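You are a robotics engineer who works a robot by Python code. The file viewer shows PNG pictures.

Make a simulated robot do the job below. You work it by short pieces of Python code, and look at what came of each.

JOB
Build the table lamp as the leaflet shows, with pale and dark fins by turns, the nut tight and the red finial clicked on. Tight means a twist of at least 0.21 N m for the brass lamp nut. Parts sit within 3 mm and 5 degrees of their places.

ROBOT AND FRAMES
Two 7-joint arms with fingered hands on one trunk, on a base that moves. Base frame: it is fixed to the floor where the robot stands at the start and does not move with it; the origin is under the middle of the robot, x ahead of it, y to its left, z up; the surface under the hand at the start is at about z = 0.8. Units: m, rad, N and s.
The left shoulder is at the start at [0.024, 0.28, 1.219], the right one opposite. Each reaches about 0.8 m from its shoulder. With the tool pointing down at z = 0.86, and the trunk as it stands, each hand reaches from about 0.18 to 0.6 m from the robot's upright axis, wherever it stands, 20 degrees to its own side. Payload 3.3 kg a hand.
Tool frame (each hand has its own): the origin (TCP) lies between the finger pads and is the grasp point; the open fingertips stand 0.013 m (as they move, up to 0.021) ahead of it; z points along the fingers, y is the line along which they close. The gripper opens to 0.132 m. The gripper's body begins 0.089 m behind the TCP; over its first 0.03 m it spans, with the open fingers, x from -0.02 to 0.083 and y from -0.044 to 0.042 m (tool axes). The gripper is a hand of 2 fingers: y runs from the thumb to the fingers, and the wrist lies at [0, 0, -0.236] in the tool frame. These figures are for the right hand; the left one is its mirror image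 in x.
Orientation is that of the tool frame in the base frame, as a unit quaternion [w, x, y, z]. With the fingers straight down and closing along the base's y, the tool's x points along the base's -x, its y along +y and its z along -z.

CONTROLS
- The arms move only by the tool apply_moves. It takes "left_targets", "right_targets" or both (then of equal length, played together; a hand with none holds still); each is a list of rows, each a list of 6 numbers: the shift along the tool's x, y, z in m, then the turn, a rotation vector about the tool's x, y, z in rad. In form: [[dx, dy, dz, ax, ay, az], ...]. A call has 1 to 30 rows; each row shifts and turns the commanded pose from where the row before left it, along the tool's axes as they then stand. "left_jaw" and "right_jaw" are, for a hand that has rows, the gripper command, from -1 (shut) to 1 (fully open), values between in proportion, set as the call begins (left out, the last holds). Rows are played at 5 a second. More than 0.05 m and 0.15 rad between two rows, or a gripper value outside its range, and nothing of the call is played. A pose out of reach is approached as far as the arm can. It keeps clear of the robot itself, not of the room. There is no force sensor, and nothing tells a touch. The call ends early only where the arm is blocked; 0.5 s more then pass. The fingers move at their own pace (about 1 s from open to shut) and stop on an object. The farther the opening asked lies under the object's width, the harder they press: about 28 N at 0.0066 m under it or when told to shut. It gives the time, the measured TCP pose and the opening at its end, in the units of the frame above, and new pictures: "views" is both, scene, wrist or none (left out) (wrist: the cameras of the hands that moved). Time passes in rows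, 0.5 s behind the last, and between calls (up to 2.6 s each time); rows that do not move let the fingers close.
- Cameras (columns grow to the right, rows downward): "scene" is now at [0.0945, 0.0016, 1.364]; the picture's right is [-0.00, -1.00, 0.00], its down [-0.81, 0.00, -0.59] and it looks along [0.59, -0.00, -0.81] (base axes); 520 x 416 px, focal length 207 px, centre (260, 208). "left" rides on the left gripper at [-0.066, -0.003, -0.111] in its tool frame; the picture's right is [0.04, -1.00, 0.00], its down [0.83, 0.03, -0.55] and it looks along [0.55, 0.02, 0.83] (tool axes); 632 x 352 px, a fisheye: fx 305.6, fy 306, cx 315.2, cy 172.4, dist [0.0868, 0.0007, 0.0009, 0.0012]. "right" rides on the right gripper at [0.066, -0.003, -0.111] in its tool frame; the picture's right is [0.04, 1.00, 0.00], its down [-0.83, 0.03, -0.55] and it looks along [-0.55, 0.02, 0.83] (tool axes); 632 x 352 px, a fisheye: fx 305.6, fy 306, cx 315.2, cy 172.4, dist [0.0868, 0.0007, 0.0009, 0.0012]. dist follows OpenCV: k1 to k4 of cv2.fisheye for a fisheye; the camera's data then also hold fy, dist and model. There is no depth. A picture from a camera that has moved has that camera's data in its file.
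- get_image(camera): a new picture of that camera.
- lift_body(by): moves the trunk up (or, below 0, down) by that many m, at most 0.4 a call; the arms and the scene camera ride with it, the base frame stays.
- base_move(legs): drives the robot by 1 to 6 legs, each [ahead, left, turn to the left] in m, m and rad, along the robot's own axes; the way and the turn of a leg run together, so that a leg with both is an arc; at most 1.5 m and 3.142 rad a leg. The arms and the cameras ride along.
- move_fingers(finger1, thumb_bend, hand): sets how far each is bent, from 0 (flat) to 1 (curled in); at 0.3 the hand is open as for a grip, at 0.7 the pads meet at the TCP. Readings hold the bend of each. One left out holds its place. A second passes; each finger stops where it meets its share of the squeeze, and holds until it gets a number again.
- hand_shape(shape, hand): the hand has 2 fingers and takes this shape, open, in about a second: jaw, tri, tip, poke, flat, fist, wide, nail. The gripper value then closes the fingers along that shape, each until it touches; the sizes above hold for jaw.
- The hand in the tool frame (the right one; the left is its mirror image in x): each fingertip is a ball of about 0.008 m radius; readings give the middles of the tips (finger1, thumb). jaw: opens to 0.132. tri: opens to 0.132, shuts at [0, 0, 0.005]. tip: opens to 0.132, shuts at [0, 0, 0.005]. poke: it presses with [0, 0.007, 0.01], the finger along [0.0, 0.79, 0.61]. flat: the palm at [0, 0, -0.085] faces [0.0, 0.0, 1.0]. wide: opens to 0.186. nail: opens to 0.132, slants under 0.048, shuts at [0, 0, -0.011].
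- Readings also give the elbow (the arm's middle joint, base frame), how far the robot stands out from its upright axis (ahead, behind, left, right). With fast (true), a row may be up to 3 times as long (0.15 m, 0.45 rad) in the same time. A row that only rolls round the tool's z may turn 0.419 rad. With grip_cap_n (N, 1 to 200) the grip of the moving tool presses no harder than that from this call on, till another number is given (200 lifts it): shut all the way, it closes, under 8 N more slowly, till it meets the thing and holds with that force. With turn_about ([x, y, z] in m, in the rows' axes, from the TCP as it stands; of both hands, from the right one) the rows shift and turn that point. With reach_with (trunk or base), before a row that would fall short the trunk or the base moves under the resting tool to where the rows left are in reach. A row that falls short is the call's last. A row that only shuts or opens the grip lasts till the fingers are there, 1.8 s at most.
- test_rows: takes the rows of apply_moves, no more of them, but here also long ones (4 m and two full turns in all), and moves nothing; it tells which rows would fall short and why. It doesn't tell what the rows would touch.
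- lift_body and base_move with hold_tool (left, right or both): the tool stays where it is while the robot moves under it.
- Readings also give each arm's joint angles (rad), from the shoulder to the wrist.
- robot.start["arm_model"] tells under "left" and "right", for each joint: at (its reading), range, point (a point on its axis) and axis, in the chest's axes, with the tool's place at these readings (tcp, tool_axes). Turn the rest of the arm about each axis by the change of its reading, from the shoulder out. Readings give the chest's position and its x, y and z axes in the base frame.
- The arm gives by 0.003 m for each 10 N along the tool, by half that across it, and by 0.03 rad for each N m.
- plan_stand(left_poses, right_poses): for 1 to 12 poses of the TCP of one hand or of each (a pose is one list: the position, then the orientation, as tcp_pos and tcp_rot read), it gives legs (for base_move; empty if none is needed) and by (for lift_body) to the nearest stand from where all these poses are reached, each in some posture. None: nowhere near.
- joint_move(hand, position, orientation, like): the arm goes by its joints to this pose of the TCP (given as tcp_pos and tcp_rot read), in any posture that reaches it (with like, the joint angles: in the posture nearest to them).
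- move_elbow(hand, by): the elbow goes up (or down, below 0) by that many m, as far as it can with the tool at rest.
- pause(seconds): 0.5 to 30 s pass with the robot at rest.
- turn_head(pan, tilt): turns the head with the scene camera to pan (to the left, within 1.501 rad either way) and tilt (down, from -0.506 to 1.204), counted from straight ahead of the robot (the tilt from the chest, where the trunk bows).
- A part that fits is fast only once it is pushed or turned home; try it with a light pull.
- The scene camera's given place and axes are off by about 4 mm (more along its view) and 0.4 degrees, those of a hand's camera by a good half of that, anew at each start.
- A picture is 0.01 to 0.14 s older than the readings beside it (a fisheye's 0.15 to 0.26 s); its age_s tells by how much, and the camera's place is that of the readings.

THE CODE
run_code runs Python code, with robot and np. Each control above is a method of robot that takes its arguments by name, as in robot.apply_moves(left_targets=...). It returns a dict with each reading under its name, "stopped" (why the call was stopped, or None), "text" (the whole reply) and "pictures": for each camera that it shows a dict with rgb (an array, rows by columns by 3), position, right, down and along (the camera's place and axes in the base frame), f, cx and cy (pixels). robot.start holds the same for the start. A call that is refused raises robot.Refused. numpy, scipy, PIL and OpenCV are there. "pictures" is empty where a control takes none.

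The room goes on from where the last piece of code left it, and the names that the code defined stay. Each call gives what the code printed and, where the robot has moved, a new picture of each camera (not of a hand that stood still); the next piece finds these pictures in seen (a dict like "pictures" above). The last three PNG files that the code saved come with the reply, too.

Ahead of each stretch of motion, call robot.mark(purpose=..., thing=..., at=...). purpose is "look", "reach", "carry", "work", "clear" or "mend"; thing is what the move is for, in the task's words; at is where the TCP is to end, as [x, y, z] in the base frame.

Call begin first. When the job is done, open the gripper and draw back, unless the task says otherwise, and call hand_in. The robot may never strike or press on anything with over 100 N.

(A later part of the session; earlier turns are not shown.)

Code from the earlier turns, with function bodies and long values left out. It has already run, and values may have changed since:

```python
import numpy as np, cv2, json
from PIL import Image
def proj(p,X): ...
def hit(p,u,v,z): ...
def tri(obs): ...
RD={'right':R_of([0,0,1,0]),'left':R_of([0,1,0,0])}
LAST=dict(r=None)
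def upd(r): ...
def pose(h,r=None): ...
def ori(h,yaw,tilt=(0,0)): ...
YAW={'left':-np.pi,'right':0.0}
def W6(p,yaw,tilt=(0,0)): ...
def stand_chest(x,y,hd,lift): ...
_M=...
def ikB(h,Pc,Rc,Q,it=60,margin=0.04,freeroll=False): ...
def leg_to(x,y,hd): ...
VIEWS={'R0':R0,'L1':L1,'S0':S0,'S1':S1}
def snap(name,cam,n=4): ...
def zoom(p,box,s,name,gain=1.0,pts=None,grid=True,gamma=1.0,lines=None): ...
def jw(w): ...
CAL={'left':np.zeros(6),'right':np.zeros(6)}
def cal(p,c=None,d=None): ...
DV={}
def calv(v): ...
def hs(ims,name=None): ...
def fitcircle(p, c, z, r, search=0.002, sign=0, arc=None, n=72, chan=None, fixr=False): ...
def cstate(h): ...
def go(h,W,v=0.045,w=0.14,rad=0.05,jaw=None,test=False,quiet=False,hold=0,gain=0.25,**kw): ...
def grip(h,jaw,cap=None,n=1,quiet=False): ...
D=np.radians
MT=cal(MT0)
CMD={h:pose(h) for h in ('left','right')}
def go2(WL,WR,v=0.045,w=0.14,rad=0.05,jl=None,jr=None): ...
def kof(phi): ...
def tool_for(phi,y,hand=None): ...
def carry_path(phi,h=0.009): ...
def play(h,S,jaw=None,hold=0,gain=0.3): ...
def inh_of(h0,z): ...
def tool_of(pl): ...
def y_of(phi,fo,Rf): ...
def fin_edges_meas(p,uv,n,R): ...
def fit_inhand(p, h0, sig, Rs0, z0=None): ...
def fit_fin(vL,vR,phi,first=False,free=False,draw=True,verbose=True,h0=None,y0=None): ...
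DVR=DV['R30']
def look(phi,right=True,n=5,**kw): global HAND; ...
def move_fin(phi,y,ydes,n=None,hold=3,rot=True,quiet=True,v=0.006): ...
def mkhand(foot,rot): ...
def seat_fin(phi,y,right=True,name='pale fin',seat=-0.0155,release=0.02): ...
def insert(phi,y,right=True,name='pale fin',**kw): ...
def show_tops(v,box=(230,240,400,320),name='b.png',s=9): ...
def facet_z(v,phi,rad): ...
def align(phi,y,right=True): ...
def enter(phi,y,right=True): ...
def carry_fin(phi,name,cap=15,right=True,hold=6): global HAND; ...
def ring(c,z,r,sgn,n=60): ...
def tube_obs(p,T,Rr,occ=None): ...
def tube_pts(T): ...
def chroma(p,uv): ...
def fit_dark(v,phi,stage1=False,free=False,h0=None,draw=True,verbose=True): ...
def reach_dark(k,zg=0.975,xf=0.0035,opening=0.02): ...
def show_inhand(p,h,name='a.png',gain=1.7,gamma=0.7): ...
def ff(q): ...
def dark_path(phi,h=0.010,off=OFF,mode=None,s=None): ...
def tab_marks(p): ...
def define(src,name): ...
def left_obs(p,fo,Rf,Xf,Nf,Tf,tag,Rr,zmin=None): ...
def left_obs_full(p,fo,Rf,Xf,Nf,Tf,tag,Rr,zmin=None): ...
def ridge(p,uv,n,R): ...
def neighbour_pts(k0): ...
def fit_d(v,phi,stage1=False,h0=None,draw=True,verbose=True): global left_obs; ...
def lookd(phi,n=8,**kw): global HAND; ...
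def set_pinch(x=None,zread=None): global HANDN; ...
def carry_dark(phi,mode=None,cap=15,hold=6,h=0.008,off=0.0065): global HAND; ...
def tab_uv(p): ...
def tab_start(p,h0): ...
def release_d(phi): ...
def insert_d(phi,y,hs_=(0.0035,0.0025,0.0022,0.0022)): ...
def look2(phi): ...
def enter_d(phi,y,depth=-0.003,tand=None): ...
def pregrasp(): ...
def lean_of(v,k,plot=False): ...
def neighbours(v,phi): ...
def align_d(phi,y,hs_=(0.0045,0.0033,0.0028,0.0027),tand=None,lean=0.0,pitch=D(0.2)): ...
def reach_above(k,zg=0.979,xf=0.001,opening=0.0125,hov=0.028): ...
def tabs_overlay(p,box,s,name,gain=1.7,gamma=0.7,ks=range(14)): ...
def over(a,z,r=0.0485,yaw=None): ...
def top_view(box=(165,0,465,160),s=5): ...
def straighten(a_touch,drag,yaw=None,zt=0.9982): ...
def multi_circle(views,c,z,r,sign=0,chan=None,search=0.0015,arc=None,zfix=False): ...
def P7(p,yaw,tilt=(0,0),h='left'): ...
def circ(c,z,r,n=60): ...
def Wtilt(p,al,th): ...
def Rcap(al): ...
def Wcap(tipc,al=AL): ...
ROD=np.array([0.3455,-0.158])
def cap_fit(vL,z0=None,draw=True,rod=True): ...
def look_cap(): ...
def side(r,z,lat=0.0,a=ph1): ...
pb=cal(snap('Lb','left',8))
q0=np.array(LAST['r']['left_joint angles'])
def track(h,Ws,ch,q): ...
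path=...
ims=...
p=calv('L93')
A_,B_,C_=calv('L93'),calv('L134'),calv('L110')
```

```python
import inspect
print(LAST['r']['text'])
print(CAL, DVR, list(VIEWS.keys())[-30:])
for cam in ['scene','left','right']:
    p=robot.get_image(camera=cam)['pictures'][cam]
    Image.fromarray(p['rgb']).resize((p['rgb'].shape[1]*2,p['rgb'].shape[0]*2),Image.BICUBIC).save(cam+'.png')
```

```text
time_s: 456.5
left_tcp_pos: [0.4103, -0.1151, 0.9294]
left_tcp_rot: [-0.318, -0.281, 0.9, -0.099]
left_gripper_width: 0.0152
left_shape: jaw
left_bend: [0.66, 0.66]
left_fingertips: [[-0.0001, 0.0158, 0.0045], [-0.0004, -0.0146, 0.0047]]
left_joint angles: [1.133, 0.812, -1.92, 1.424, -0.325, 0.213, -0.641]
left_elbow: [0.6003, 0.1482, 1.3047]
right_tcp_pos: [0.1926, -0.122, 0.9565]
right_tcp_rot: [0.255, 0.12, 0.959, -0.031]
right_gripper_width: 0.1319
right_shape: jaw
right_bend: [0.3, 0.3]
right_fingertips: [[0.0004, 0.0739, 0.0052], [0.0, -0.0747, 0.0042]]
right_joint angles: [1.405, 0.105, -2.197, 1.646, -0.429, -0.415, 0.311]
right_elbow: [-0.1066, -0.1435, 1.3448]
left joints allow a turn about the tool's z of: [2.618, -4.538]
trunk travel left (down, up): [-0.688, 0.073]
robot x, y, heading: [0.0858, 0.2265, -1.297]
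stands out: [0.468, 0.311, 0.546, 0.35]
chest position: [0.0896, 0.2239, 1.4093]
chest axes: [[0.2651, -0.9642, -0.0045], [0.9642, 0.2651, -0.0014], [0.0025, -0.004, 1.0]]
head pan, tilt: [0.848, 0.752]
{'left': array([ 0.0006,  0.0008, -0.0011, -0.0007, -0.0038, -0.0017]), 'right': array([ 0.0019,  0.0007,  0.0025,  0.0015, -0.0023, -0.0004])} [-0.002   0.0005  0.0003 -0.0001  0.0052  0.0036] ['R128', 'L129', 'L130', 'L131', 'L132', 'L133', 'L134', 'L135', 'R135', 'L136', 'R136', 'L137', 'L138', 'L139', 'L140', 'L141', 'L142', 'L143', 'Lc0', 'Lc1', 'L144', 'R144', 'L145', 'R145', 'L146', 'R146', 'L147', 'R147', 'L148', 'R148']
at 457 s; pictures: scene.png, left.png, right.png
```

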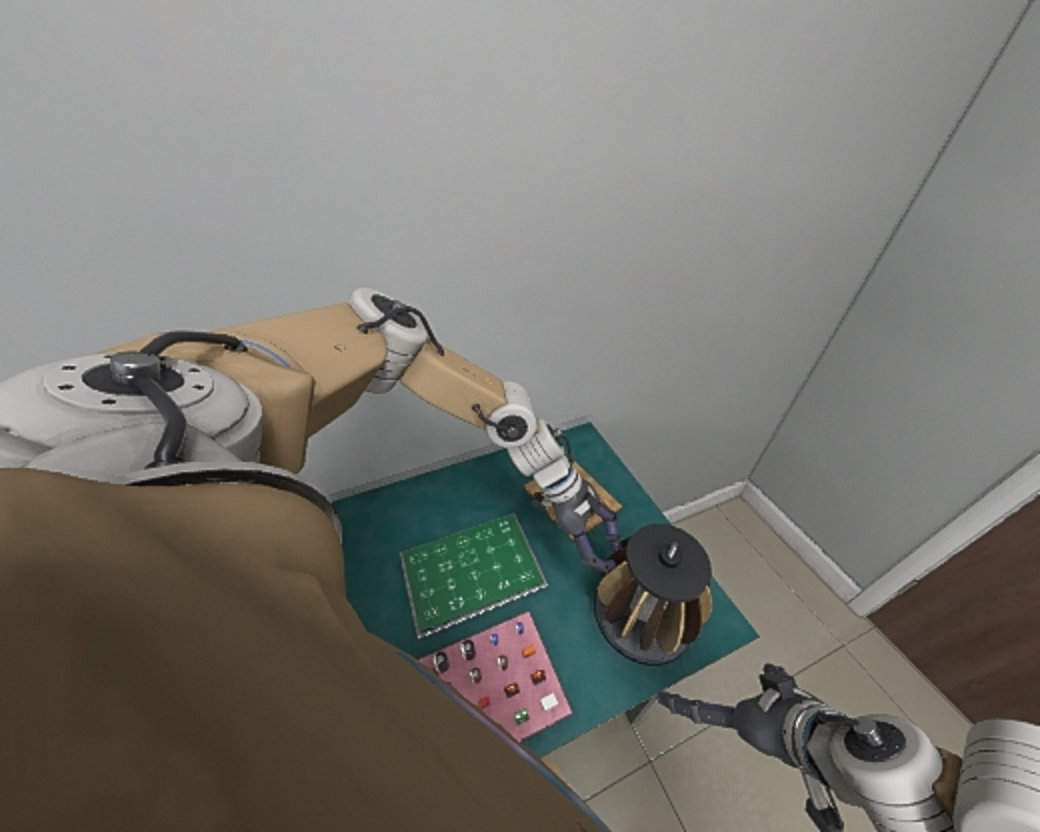

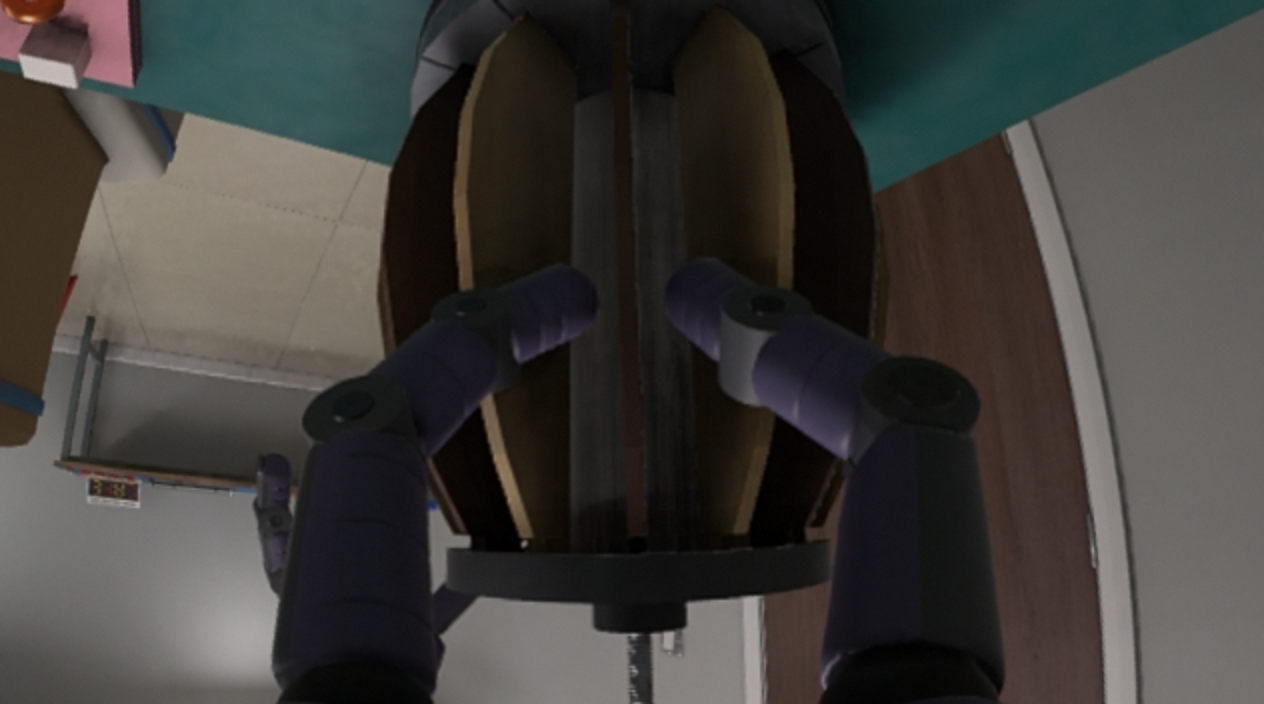

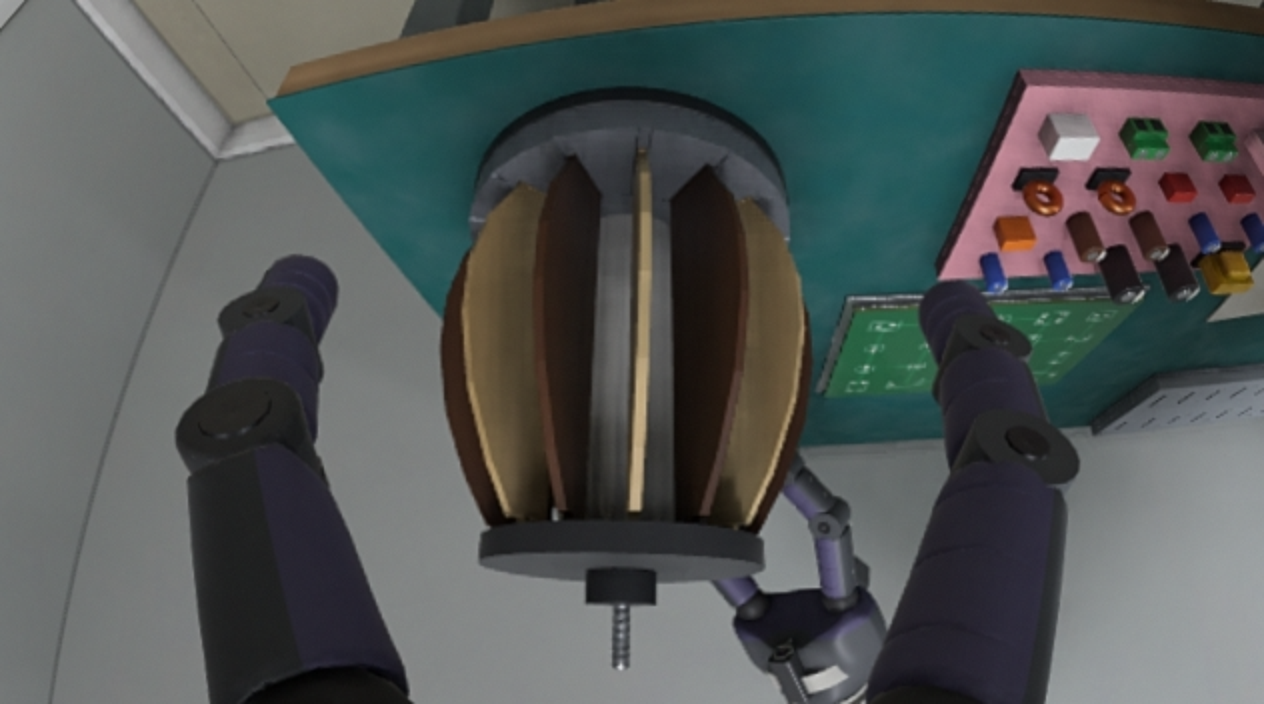

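```python
WASH=np.array([0.610,-0.191,0.809]); NUT=np.array([0.559,-0.1787,0.822]); FIN=np.array([0.6005,-0.135,0.824])
c=[]
for k,v in VIEWS.items():
    if v.get('cam')=='scene': continue
    uv=proj(v,WASH)[0]; d=np.linalg.norm(WASH-v['position'])
    if 20<uv[0]<610 and 20<uv[1]<330 and (WASH-v['position'])@v['along']>0: c.append((round(d,3),k,np.round(uv),np.round(v['position'],2)))
c.sort(key=lambda x:x[0]); 
for x in c[:14]: print(x)
ims=[]
for d,k,uv,_ in c[:4]:
    p=calv(k); u,v=proj(p,(WASH+NUT+FIN)/3)[0].astype(int)
    ims.append(zoom(p,(max(u-60,0),max(v-60,0),min(u+60,632),min(v+60,352)),5,None,1.3))
Image.fromarray(np.vstack([hs(ims[:2]),hs(ims[2:])]) if hs(ims[:2]).shape[1]==hs(ims[2:]).shape[1] else hs(ims)).save('a.png')
Image.fromarray(VIEWS['L1']['rgb']).resize((1264,704),Image.BICUBIC).save('b.png')
Image.fromarray(VIEWS['L2']['rgb']).resize((1264,704),Image.BICUBIC).save('c.png')
```

```text
(np.float64(0.268), 'L15', array([251.,  77.]), array([ 0.68, -0.13,  1.06]))
(np.float64(0.285), 'L5', array([281., 149.]), array([ 0.67, -0.06,  1.06]))
(np.float64(0.285), 'L6', array([281., 150.]), array([ 0.67, -0.06,  1.06]))
(np.float64(0.311), 'L14', array([262.,  62.]), array([ 0.68, -0.14,  1.11]))
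(np.float64(0.335), 'Lc1', array([610.,  37.]), array([0.73, 0.06, 1.  ]))
(np.float64(0.376), 'L29', array([559.,  74.]), array([ 0.39, -0.09,  1.1 ]))
(np.float64(0.377), 'L30', array([561.,  74.]), array([ 0.39, -0.09,  1.1 ]))
(np.float64(0.382), 'L18', array([571.,  60.]), array([ 0.36, -0.09,  1.08]))
(np.float64(0.382), 'L19', array([571.,  58.]), array([ 0.36, -0.1 ,  1.08]))
(np.float64(0.383), 'L13', array([570.,  61.]), array([ 0.36, -0.09,  1.08]))
(np.float64(0.385), 'L28', array([552.,  74.]), array([ 0.39, -0.09,  1.11]))
(np.float64(0.39), 'L27', array([549.,  74.]), array([ 0.39, -0.09,  1.12]))
(np.float64(0.394), 'L17', array([559.,  53.]), array([ 0.36, -0.1 ,  1.1 ]))
(np.float64(0.397), 'L127', array([116.,  59.]), array([ 0.37, -0.23,  1.12]))
at 457 s; pictures: a.png, b.png, c.png
```

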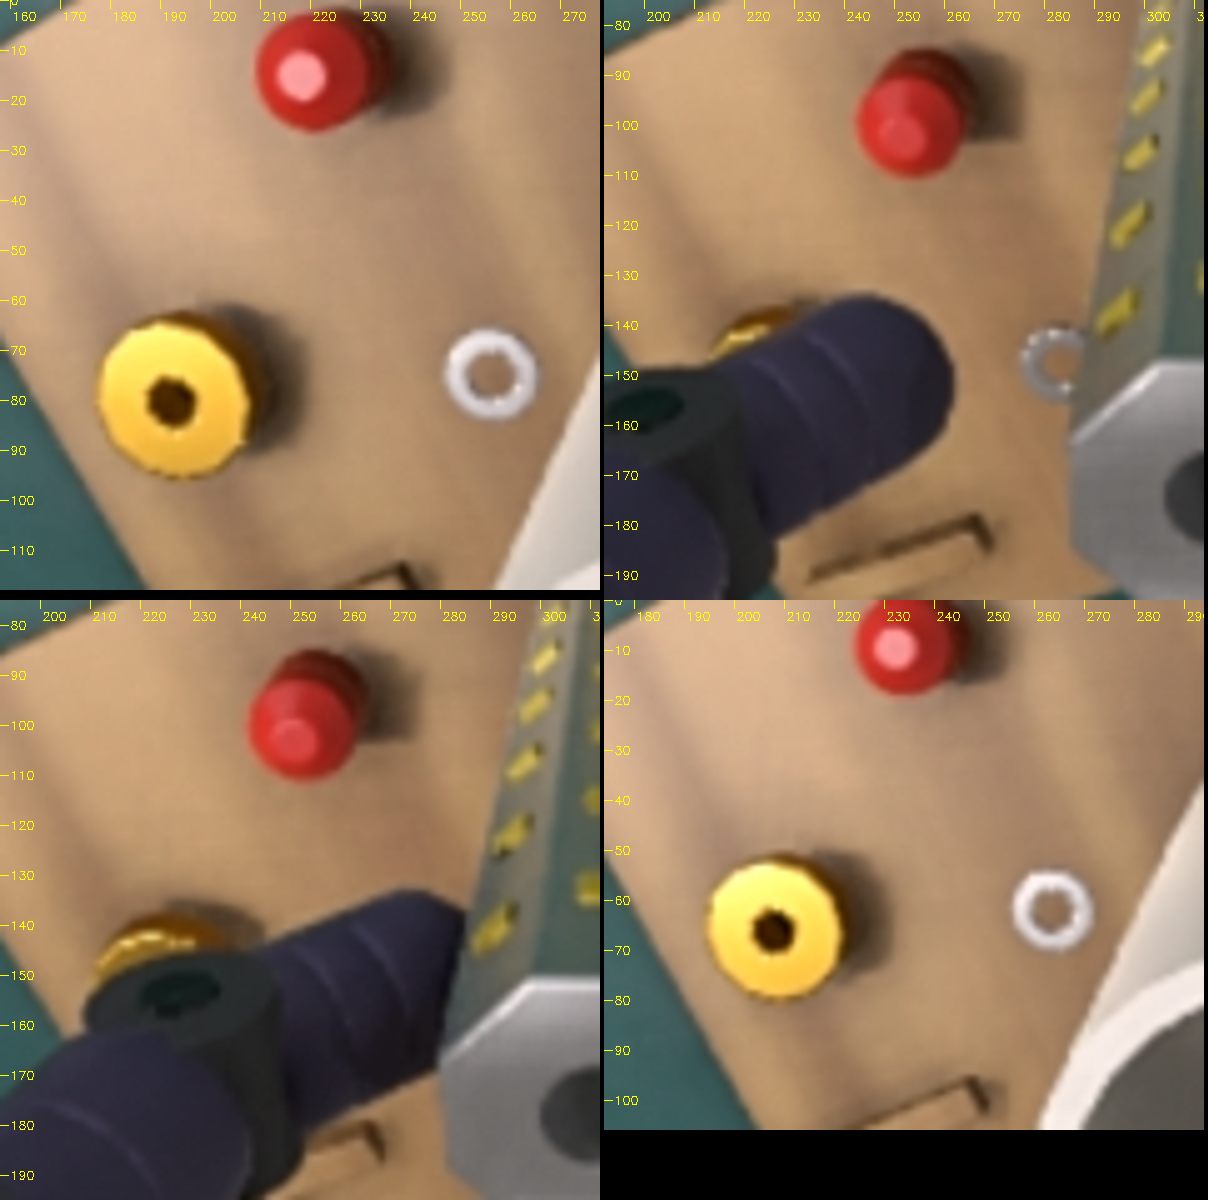

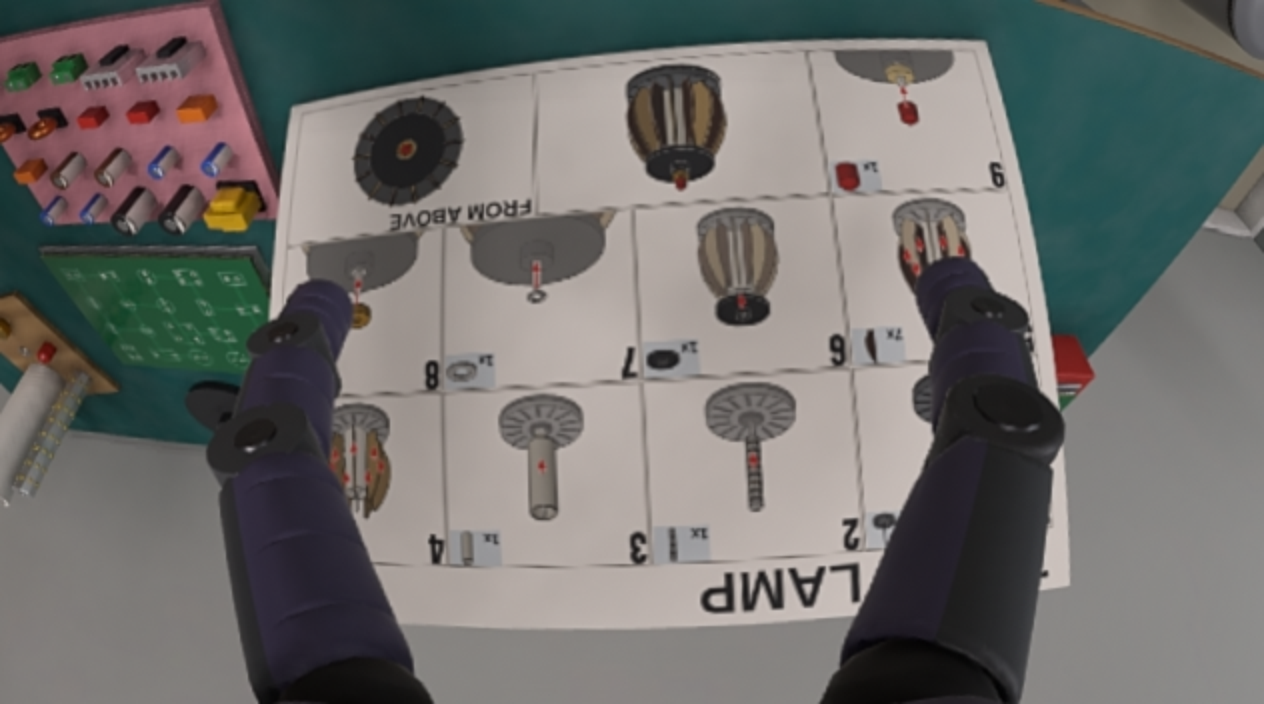

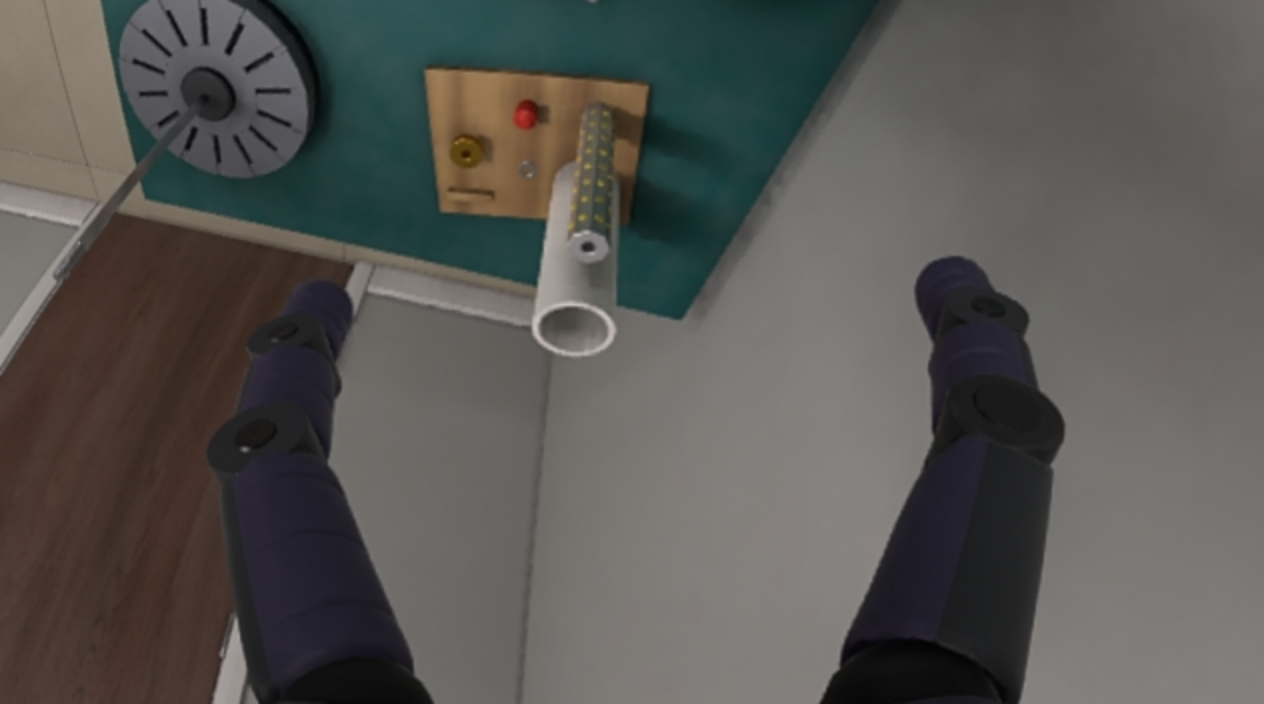

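```python
p=VIEWS['L1']
a=zoom(p,(140,15,520,205),3.3,None,1.3,grid=False)
Image.fromarray(a[::-1,::-1]).save('a.png')
ims=[]
for k in ['Lc1','L29','L18']:
    p=calv(k); u,v=proj(p,(WASH+NUT+FIN)/3)[0].astype(int)
    ims.append(zoom(p,(max(u-40,0),max(v-40,0),min(u+40,632),min(v+40,352)),6,None,1.5))
hs(ims,'b.png')
print(RD, MT['position'], MT['along'], MT['right'], MT['down'])
```

```text
{'right': array([[-1.,  0.,  0.],
       [ 0.,  1.,  0.],
       [ 0.,  0., -1.]]), 'left': array([[ 1.,  0.,  0.],
       [ 0., -1.,  0.],
       [ 0.,  0., -1.]])} [-0.0661 -0.0034 -0.1132] [0.5534 0.0266 0.8325] [ 0.0414 -0.9991  0.0044] [ 0.8319  0.032  -0.5541]
at 457 s; pictures: a.png, b.png
```

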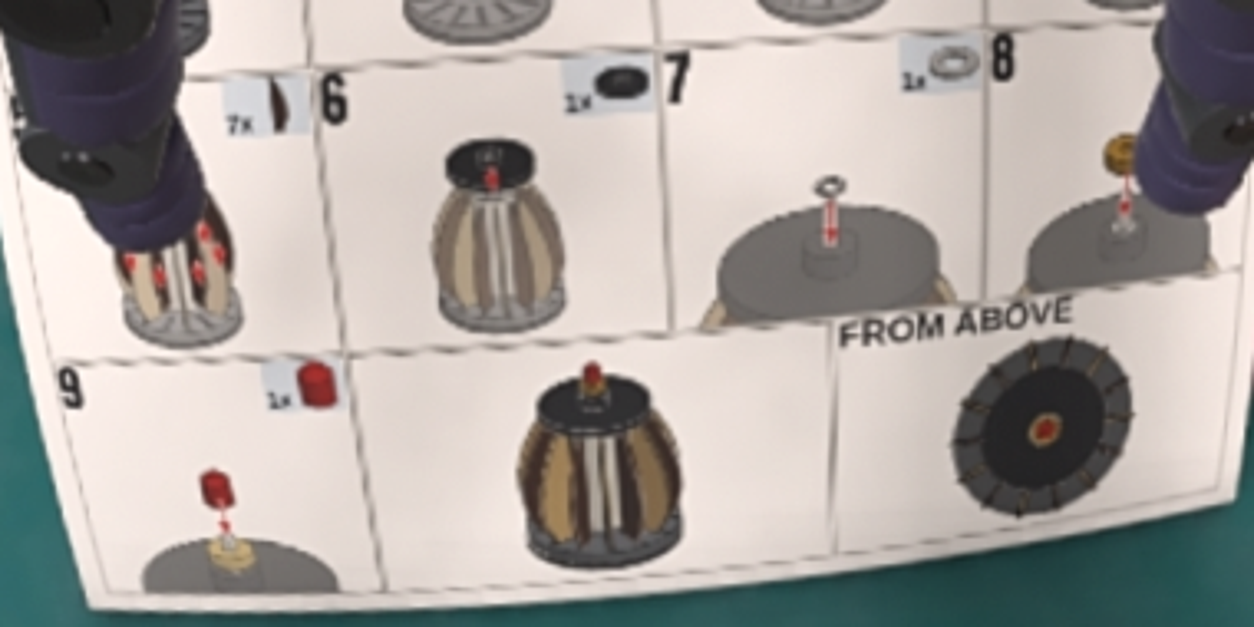

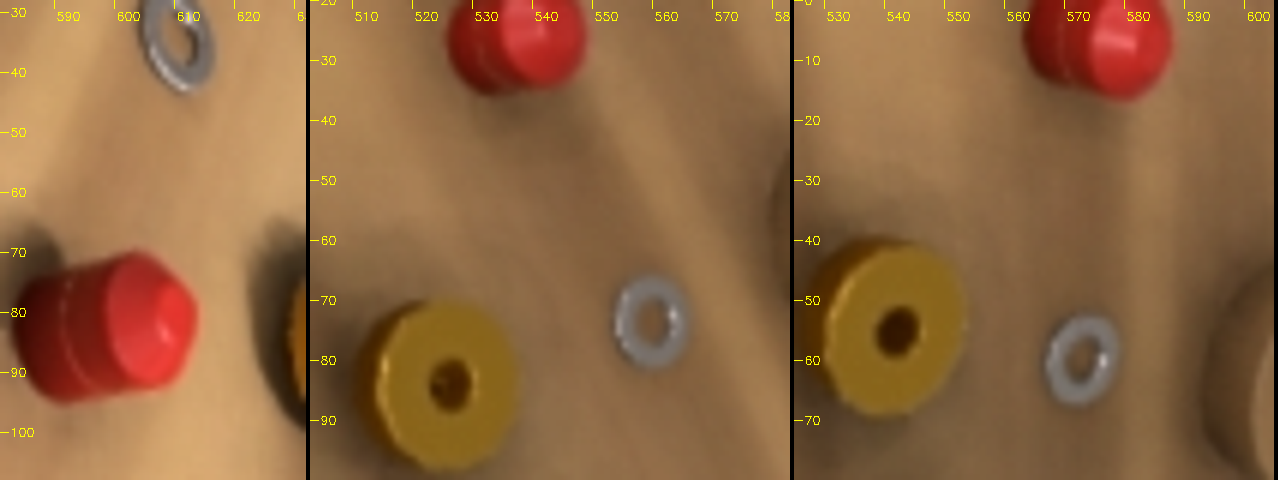

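```python
ROD=np.array([0.3455,-0.158])
q0=np.array(LAST['r']['left_joint angles']); qr=np.array(LAST['r']['right_joint angles'])
print(_M['left']['rg'].T)
def chain(Ws,n=8):
    out=[]
    for a,b in zip(Ws[:-1],Ws[1:]):
        for s in np.linspace(0,1,n+1)[1:]: out.append(a+(b-a)*s)
    return out
for (x,y,hd,lift) in [(0.086,0.16,-1.297,0.06),(0.086,0.16,-1.297,0.09),(0.086,0.14,-1.297,0.09),(0.086,0.13,-1.297,0.11),(0.086,0.10,-1.297,0.12)]:
    ch=stand_chest(x,y,hd,lift)
    Ws=[W6([0.5,-0.12,0.92],D(-145)),W6([0.610,-0.191,0.812],D(-145)),W6([0.5,-0.17,1.05],D(-170)),W6([*ROD,1.06],D(-194)),W6([*ROD,1.01],D(-194)),W6([0.559,-0.1787,0.815],D(-120)),W6([0.6005,-0.135,0.815],D(-120))]
    o=track('left',chain(Ws),ch,q0)
    print((x,y,hd,lift))
    for k in range(7,len(o),8): print('   ',round(o[k][0],4),np.round(o[k][1],2),np.round(o[k][2],2))
    o=track('right',[cstate('right')]*3,ch,qr); print('   R',round(o[-1][0],4),np.round(o[-1][1],2),np.round(o[-1][2],2))
print(robot.plan_stand(left_poses=[P7([0.610,-0.191,0.81],D(-145)),P7([*ROD,1.06],D(-194)),P7([0.559,-0.1787,0.815],D(-120))])['text'])
```

```text
[[-1.1519 -0.4014 -2.5656  0.0349 -1.4661 -2.0071 -3.002 ]
 [ 2.9671  2.5656  2.5656  2.5133  1.4661  2.0071  3.002 ]]
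(0.086, 0.16, -1.297, 0.06)
    0.0 [ 1.39  0.41 -2.23  0.61 -0.93  0.45 -0.82] [ 0.53 -0.02  1.21]
    0.0 [ 2.    0.61 -1.96  1.55 -1.44  0.33 -0.78] [0.57 0.02 1.37]
    0.0 [ 2.    0.34 -1.8   1.79 -1.4   0.35 -0.65] [ 0.5  -0.02  1.39]
    0.0 [ 1.89  0.33 -1.86  1.79 -1.33  0.24 -0.64] [ 0.5  -0.03  1.35]
    0.0 [ 1.4   0.54 -2.01  0.99 -1.03  0.14 -0.27] [ 0.55 -0.    1.22]
    0.0 [ 1.41  0.72 -2.02  1.14 -1.    0.1  -0.32] [0.59 0.04 1.23]
   R 0.0 [ 1.72  0.04 -1.95  2.1  -0.85 -0.49  0.88] [-0.09 -0.22  1.31]
(0.086, 0.16, -1.297, 0.09)
    0.0 [ 1.27  0.31 -2.36  0.38 -0.83  0.61 -0.78] [ 0.5  -0.02  1.2 ]
    0.0 [ 1.89  0.63 -1.9   1.54 -1.43  0.25 -0.78] [0.57 0.02 1.37]
    0.0 [ 1.89  0.34 -1.77  1.78 -1.41  0.26 -0.66] [ 0.5  -0.03  1.39]
    0.0 [ 1.79  0.33 -1.83  1.77 -1.34  0.14 -0.66] [ 0.5  -0.04  1.36]
    0.0 [ 1.3   0.48 -1.96  0.84 -1.01  0.14 -0.35] [ 0.54 -0.    1.22]
    0.0 [ 1.31  0.68 -1.95  1.01 -0.98  0.09 -0.39] [0.58 0.03 1.23]
   R 0.0 [ 1.64  0.04 -2.01  2.04 -0.79 -0.55  0.79] [-0.09 -0.22  1.31]
(0.086, 0.14, -1.297, 0.09)
    0.0 [ 1.33  0.47 -2.2   0.68 -0.87  0.38 -0.8 ] [ 0.54 -0.03  1.22]
    0.0 [ 1.95  0.69 -1.97  1.68 -1.38  0.26 -0.71] [0.58 0.02 1.38]
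    0.0 [ 1.95  0.37 -1.83  1.91 -1.34  0.27 -0.56] [ 0.51 -0.04  1.4 ]
    0.0 [ 1.84  0.36 -1.89  1.89 -1.28  0.15 -0.57] [ 0.51 -0.05  1.37]
    0.0 [ 1.34  0.57 -2.02  1.03 -0.96  0.1  -0.25] [ 0.56 -0.01  1.23]
    0.0 [ 1.35  0.75 -2.04  1.16 -0.92  0.07 -0.31] [0.59 0.03 1.24]
   R 0.0 [ 1.63 -0.01 -2.    2.08 -0.85 -0.6   0.87] [-0.07 -0.23  1.31]
(0.086, 0.13, -1.297, 0.11)
    0.0 [ 1.28  0.47 -2.2   0.66 -0.83  0.37 -0.8 ] [ 0.54 -0.03  1.23]
    0.0 [ 1.91  0.72 -1.97  1.73 -1.35  0.21 -0.68] [0.59 0.01 1.39]
    0.0 [ 1.9   0.39 -1.84  1.96 -1.32  0.21 -0.53] [ 0.51 -0.05  1.41]
    0.0 [ 1.79  0.37 -1.91  1.92 -1.26  0.08 -0.55] [ 0.51 -0.06  1.37]
    0.0 [ 1.29  0.57 -2.02  1.02 -0.91  0.08 -0.26] [ 0.56 -0.02  1.24]
    0.0 [ 1.29  0.74 -2.04  1.14 -0.87  0.06 -0.33] [0.59 0.02 1.25]
   R 0.0 [ 1.56 -0.04 -2.03  2.06 -0.83 -0.65  0.85] [-0.07 -0.24  1.31]
(0.086, 0.1, -1.297, 0.12)
    0.0 [ 1.28  0.6  -2.15  0.88 -0.8   0.23 -0.77] [ 0.56 -0.04  1.25]
    0.0 [ 1.92  0.8  -1.99  1.89 -1.33  0.16 -0.61] [ 0.6 -0.   1.4]
    0.0 [ 1.9   0.43 -1.86  2.12 -1.29  0.16 -0.42] [ 0.52 -0.08  1.42]
    0.0 [ 1.78  0.41 -1.93  2.07 -1.24  0.02 -0.46] [ 0.52 -0.09  1.38]
    0.0 [ 1.28  0.66 -2.05  1.17 -0.86  0.01 -0.22] [ 0.58 -0.03  1.25]
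    0.0 [ 1.28  0.82 -2.07  1.26 -0.81  0.   -0.3 ] [0.6  0.01 1.26]
   R 0.0 [ 1.51 -0.12 -2.04  2.07 -0.9  -0.74  0.95] [-0.05 -0.26  1.3 ]
legs: [[0.075, 0.0, 0.0]]
by: -0.3
at 457 s; pictures: scene
```

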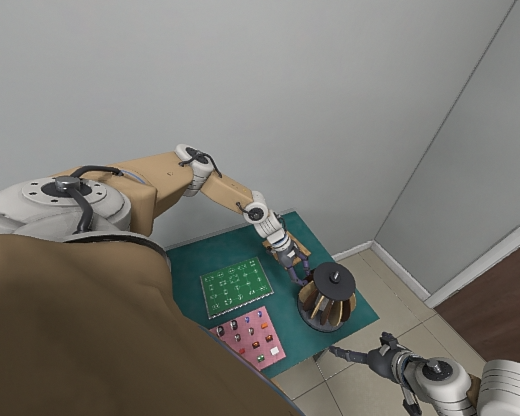

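```python
print(cstate('left'),cstate('right'))
eR=np.array([np.cos(D(-14)),np.sin(D(-14)),0])
def WR_obs(r,z,th):
    t=np.array([-eR[1],eR[0]])
    return W6(np.r_[ROD,z]-eR*r,cstate('right')[3],-t*th)
WR1=WR_obs(0.105,0.993,0.70); print(WR1)
WL=[side(0.103,0.958,-0.003),side(0.135,0.995),W6([0.600,-0.118,1.0],D(-145))]
print(np.round(WL,3))
go('left',WL,v=0.03,w=0.1,rad=[0.015,0.04],test=True); go('right',[WR1],test=True)
ch=stand_chest(0.086,0.16,-1.297,0.07)
o=track('right',[WR1]*3,ch,qr); print('   R',round(o[-1][0],4),np.round(o[-1][1],2),np.round(o[-1][2],2))
print(leg_to(0.086,0.16,-1.297))
```

```text
[ 0.4119 -0.1152  0.9319 -2.5372 -0.3863  0.5595] [ 0.194  -0.121   0.956  -0.2462 -0.1252 -0.5044]
[ 0.2436 -0.1326  0.993  -0.2462 -0.1693 -0.6792]
[[ 0.432 -0.102  0.958 -2.537 -0.386  0.56 ]
 [ 0.456 -0.081  0.995 -2.537 -0.386  0.56 ]
 [ 0.6   -0.118  1.    -2.531  0.     0.   ]]
11 rows every row is in reach
2 rows every row is in reach
   R 0.0 [ 1.7   0.04 -1.94  2.04 -0.7  -0.59  0.75] [-0.09 -0.22  1.31]
[0.06407704270843119, -0.017788271353391425, 0.0]
at 457 s; pictures: scene
```

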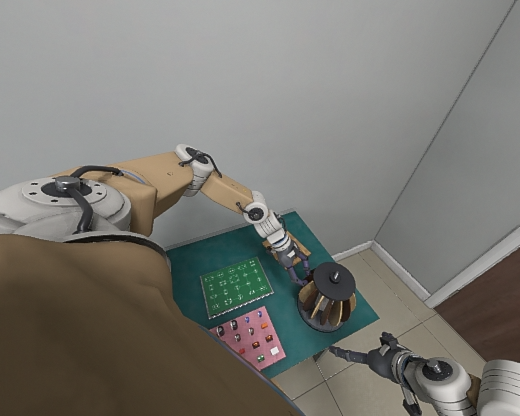

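```python
robot.mark(purpose='clear',thing='dark fin, on toward the washer',at=[0.600,-0.118,1.0])
r=go2(WL,[WR1],v=0.028,w=0.1,rad=[0.015,0.04])
print(r['text'])
```

```text
left t 459.7 state [ 0.5979 -0.1166  0.9978 -2.5278  0.0025 -0.0013] err [-2.1  1.4 -2.2  2.5 -1.3  2.9] w 0.0151 q [1.588, 0.578, -2.187, 1.03, -1.038, 0.307, -0.695] stop None
right t 459.7 state [ 0.2444 -0.1308  0.9929 -0.2434 -0.1679 -0.6829] err [ 0.8  1.8 -0.1 -0.4 -3.2  2.9] w 0.1319 q [1.401, 0.115, -2.145, 1.651, -0.284, -0.459, 0.218] stop None
time_s: 459.7
left_tcp_pos: [0.5979, -0.1166, 0.9978]
left_tcp_rot: [0.001, -0.302, 0.953, 0.001]
left_gripper_width: 0.0151
left_shape: jaw
left_bend: [0.66, 0.66]
left_fingertips: [[-0.0001, 0.0158, 0.0045], [-0.0004, -0.0146, 0.0047]]
left_joint angles: [1.588, 0.578, -2.187, 1.03, -1.038, 0.307, -0.695]
left_elbow: [0.5647, 0.0732, 1.3946]
right_tcp_pos: [0.2444, -0.1308, 0.9929]
right_tcp_rot: [0.342, 0.114, 0.932, -0.041]
right_gripper_width: 0.1319
right_shape: jaw
right_bend: [0.3, 0.3]
right_fingertips: [[0.0004, 0.0739, 0.0052], [0.0, -0.0747, 0.0042]]
right_joint angles: [1.401, 0.115, -2.145, 1.651, -0.284, -0.459, 0.218]
right_elbow: [-0.111, -0.1444, 1.3423]
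left joints allow a turn about the tool's z of: [2.443, -4.189]
right joints allow a turn about the tool's z of: [4.189, -3.491]
trunk travel left (down, up): [-0.688, 0.073]
robot x, y, heading: [0.0858, 0.2265, -1.297]
stands out: [0.528, 0.311, 0.493, 0.351]
chest position: [0.0904, 0.2231, 1.4043]
chest axes: [[0.2651, -0.9642, -0.0052], [0.9642, 0.2651, -0.0013], [0.0026, -0.0046, 1.0]]
head pan, tilt: [0.848, 0.752]
at 460 s; pictures: scene, right, left
```

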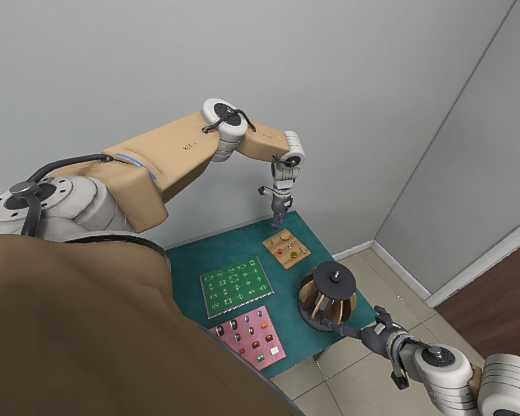

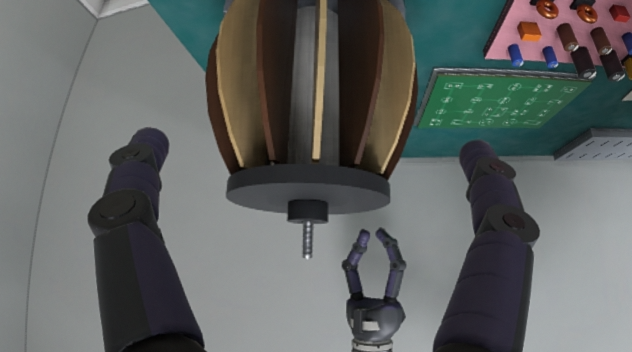

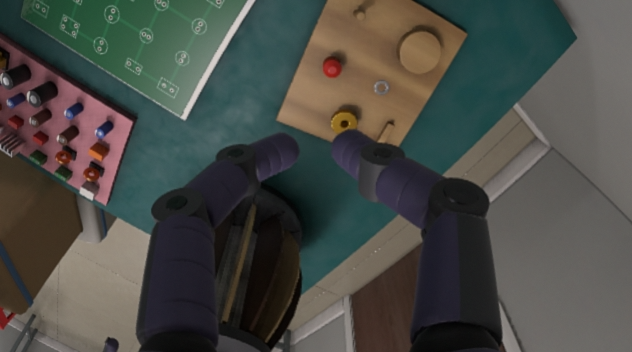

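```python
snap('L150','left'); snap('R150','right')
robot.mark(purpose='reach',thing='washer',at=[0.61,-0.191,0.82])
r=upd(robot.base_move(legs=[leg_to(0.086,0.16,-1.297)],hold_tool='right'))
print(r['text'])
```

```text
time_s: 462.1
left_tcp_pos: [0.5987, -0.183, 0.9992]
left_tcp_rot: [0.001, -0.301, 0.954, 0.0]
left_gripper_width: 0.0151
left_shape: jaw
left_bend: [0.66, 0.66]
left_fingertips: [[-0.0001, 0.0158, 0.0045], [-0.0004, -0.0146, 0.0047]]
left_joint angles: [1.58, 0.572, -2.189, 1.018, -1.031, 0.309, -0.696]
left_elbow: [0.5606, 0.0061, 1.3944]
right_tcp_pos: [0.2431, -0.1296, 0.9931]
right_tcp_rot: [0.341, 0.113, 0.932, -0.04]
right_gripper_width: 0.1319
right_shape: jaw
right_bend: [0.3, 0.3]
right_fingertips: [[0.0004, 0.0739, 0.0052], [0.0, -0.0747, 0.0042]]
right_joint angles: [1.349, 0.056, -2.147, 1.801, -0.318, -0.681, 0.283]
right_elbow: [-0.0959, -0.1993, 1.3287]
trunk travel left (down, up): [-0.69, 0.071]
robot x, y, heading: [0.0861, 0.1672, -1.299]
stands out: [0.529, 0.294, 0.494, 0.344]
chest position: [0.0899, 0.1569, 1.4081]
chest axes: [[0.2652, -0.9642, -0.005], [0.9642, 0.2652, -0.0014], [0.0026, -0.0045, 1.0]]
head pan, tilt: [0.848, 0.752]
at 462 s; pictures: scene, left
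```

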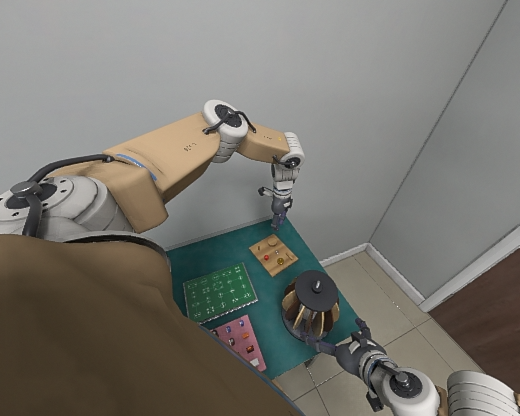

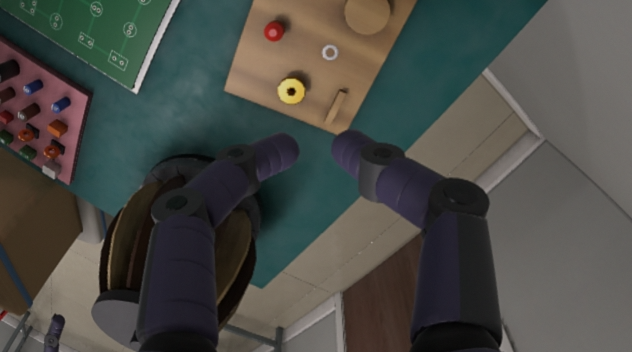

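```python
snap('L151','left')
r=upd(robot.hand_shape(shape='nail',hand='left'))
print(r['left_gripper_width'],r['left_fingertips'],r['left_bend'])
r=upd(robot.lift_body(by=-0.118,hold_tool='right'))
print(r['text'])
for h in ('left','right'): CMD[h]=pose(h)
snap('L152','left'); snap('R152','right')
```

```text
0.131 [[0.0001, 0.0721, 0.0061], [-0.0002, -0.0743, 0.0049]] [0.31, 0.32]
time_s: 465.5
left_tcp_pos: [0.6004, -0.1828, 0.8818]
left_tcp_rot: [0.001, -0.301, 0.954, 0.0]
left_gripper_width: 0.1316
left_shape: nail
left_bend: [0.3, 0.3]
left_fingertips: [[0.0005, 0.0742, 0.0057], [-0.0001, -0.075, 0.004]]
left_joint angles: [1.464, 0.604, -1.866, 0.923, -1.222, 0.134, -0.869]
left_elbow: [0.567, 0.0094, 1.2544]
right_tcp_pos: [0.2433, -0.1293, 0.9936]
right_tcp_rot: [0.342, 0.113, 0.932, -0.041]
right_gripper_width: 0.1319
right_shape: jaw
right_bend: [0.3, 0.3]
right_fingertips: [[0.0004, 0.0739, 0.0052], [0.0, -0.0747, 0.0042]]
right_joint angles: [1.656, 0.066, -1.911, 2.058, -0.726, -0.609, 0.717]
right_elbow: [-0.094, -0.2117, 1.3052]
trunk travel left (down, up): [-0.572, 0.189]
robot x, y, heading: [0.0862, 0.1674, -1.299]
stands out: [0.552, 0.294, 0.494, 0.341]
chest position: [0.0883, 0.1573, 1.2909]
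chest axes: [[0.2652, -0.9641, -0.0118], [0.9642, 0.2653, -0.0016], [0.0046, -0.0109, 0.9999]]
head pan, tilt: [0.848, 0.752]
at 465 s; pictures: scene, left
```

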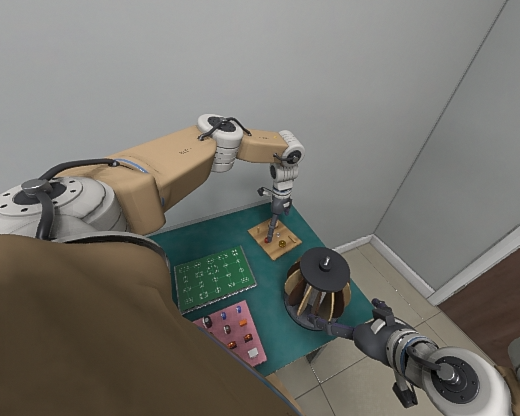

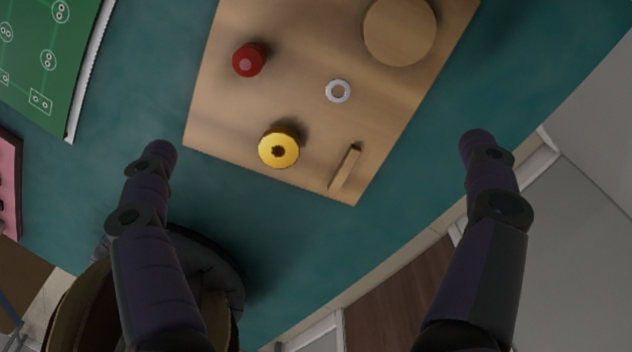

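```python
V=[calv(k) for k in ['L150','L151','L152']]
for p in V:
    print('W',fitcircle(p,WASH,0.809,0.008,0.003,-1,chan=[-1,0,2]), 'N',fitcircle(p,NUT,0.821,0.013,0.003,-1,chan=[1,1,-2]))
xw,e=multi_circle(V,WASH[:2],0.809,0.008,-1,[-1,0,2],0.003); print('washer',xw,e)
xi,e=multi_circle(V,xw[:2],xw[2],0.004,1,[1,0,-2],0.002); print('washer hole',xi,e)
xn,e=multi_circle(V,NUT[:2],0.821,0.013,-1,[1,1,-1],0.003); print('nut',xn,e)
p=V[2]
zoom(p,(215,25,395,200),6,'a.png',1.3,lines=[proj(p,circ(xw,xw[2],xw[3])),proj(p,circ(xi,xi[2],xi[3])),proj(p,circ(xn,xn[2],xn[3]))])
p=calv('R152'); zoom(p,(260,170,360,280),8,'b.png',1.3)
```

```text
W (array([ 0.6113, -0.1891]), np.float64(0.007613723501008971), 0.18344528659292986) N (array([ 0.5602, -0.1764]), np.float64(0.013379200024886002), 0.1511328917074467)
W (array([ 0.6118, -0.1915]), np.float64(0.007685698222571173), 0.09196428917118676) N (array([ 0.5605, -0.1787]), np.float64(0.013674776310955086), 0.12239739493535659)
W (array([ 0.6108, -0.1929]), np.float64(0.007882463347404675), 0.07972942679120208) N (array([ 0.559 , -0.1802]), np.float64(0.013632097489895861), 0.13691499630433923)
washer [ 0.6098 -0.1932  0.7978  0.0079] 0.29736977744493204
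washer hole [ 0.6138 -0.189   0.8135  0.0054] 0.39261111057441267
nut [ 0.563  -0.1784  0.8284  0.0129] 0.2469186795827361
at 465 s; pictures: a.png, b.png
```

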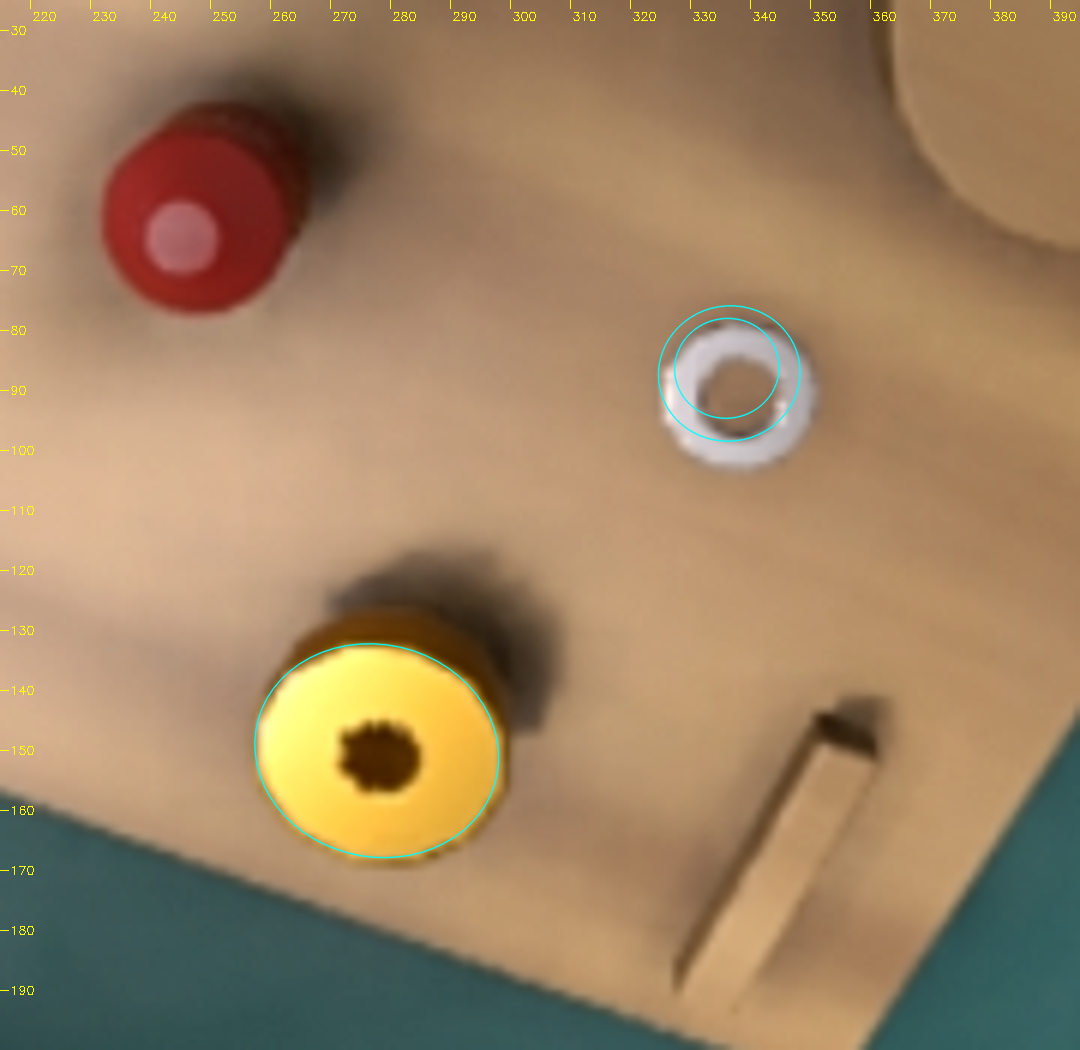

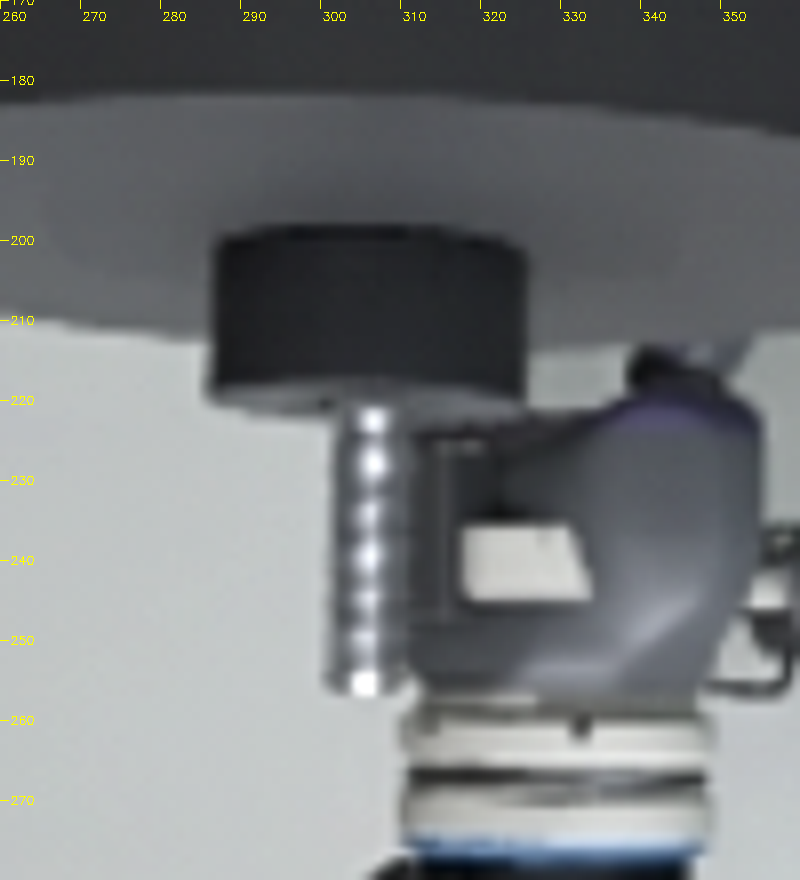

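```python
YAW['left']=D(-145)
WASH=np.array([0.6108,-0.1925,0.809])
W=[W6([WASH[0],WASH[1],0.866],D(-145)),W6([WASH[0],WASH[1],0.836],D(-145))]
if go('left',W,v=0.009,test=True):
    r=go('left',W,v=0.009,rad=0.01,jaw=jw(0.026),hold=2)
    print(r['left_fingertips'],r['left_bend'])
snap('L153','left'); p=calv('L153')
print(fitcircle(p,WASH,0.809,0.008,0.003,-1,chan=[-1,0,2]))
zoom(p,(235,70,395,200),6,'a.png',1.4)
```

```text
7 rows every row is in reach
left t 468.2 state [ 0.6108 -0.193   0.8349 -2.5322  0.0006 -0.0019] err [ 0.  -0.5 -1.1  0.6 -1.9 -1.5] w 0.0281 q [1.351, 0.422, -1.991, 0.536, -1.107, 0.311, -0.995] stop None
[[0.0002, 0.0212, -0.0111], [-0.0005, -0.0227, -0.0109]] [0.67, 0.52]
(array([ 0.6112, -0.1913]), np.float64(0.007900218881447228), 0.07071825404068369)
at 468 s; pictures: scene, left, a.png
```

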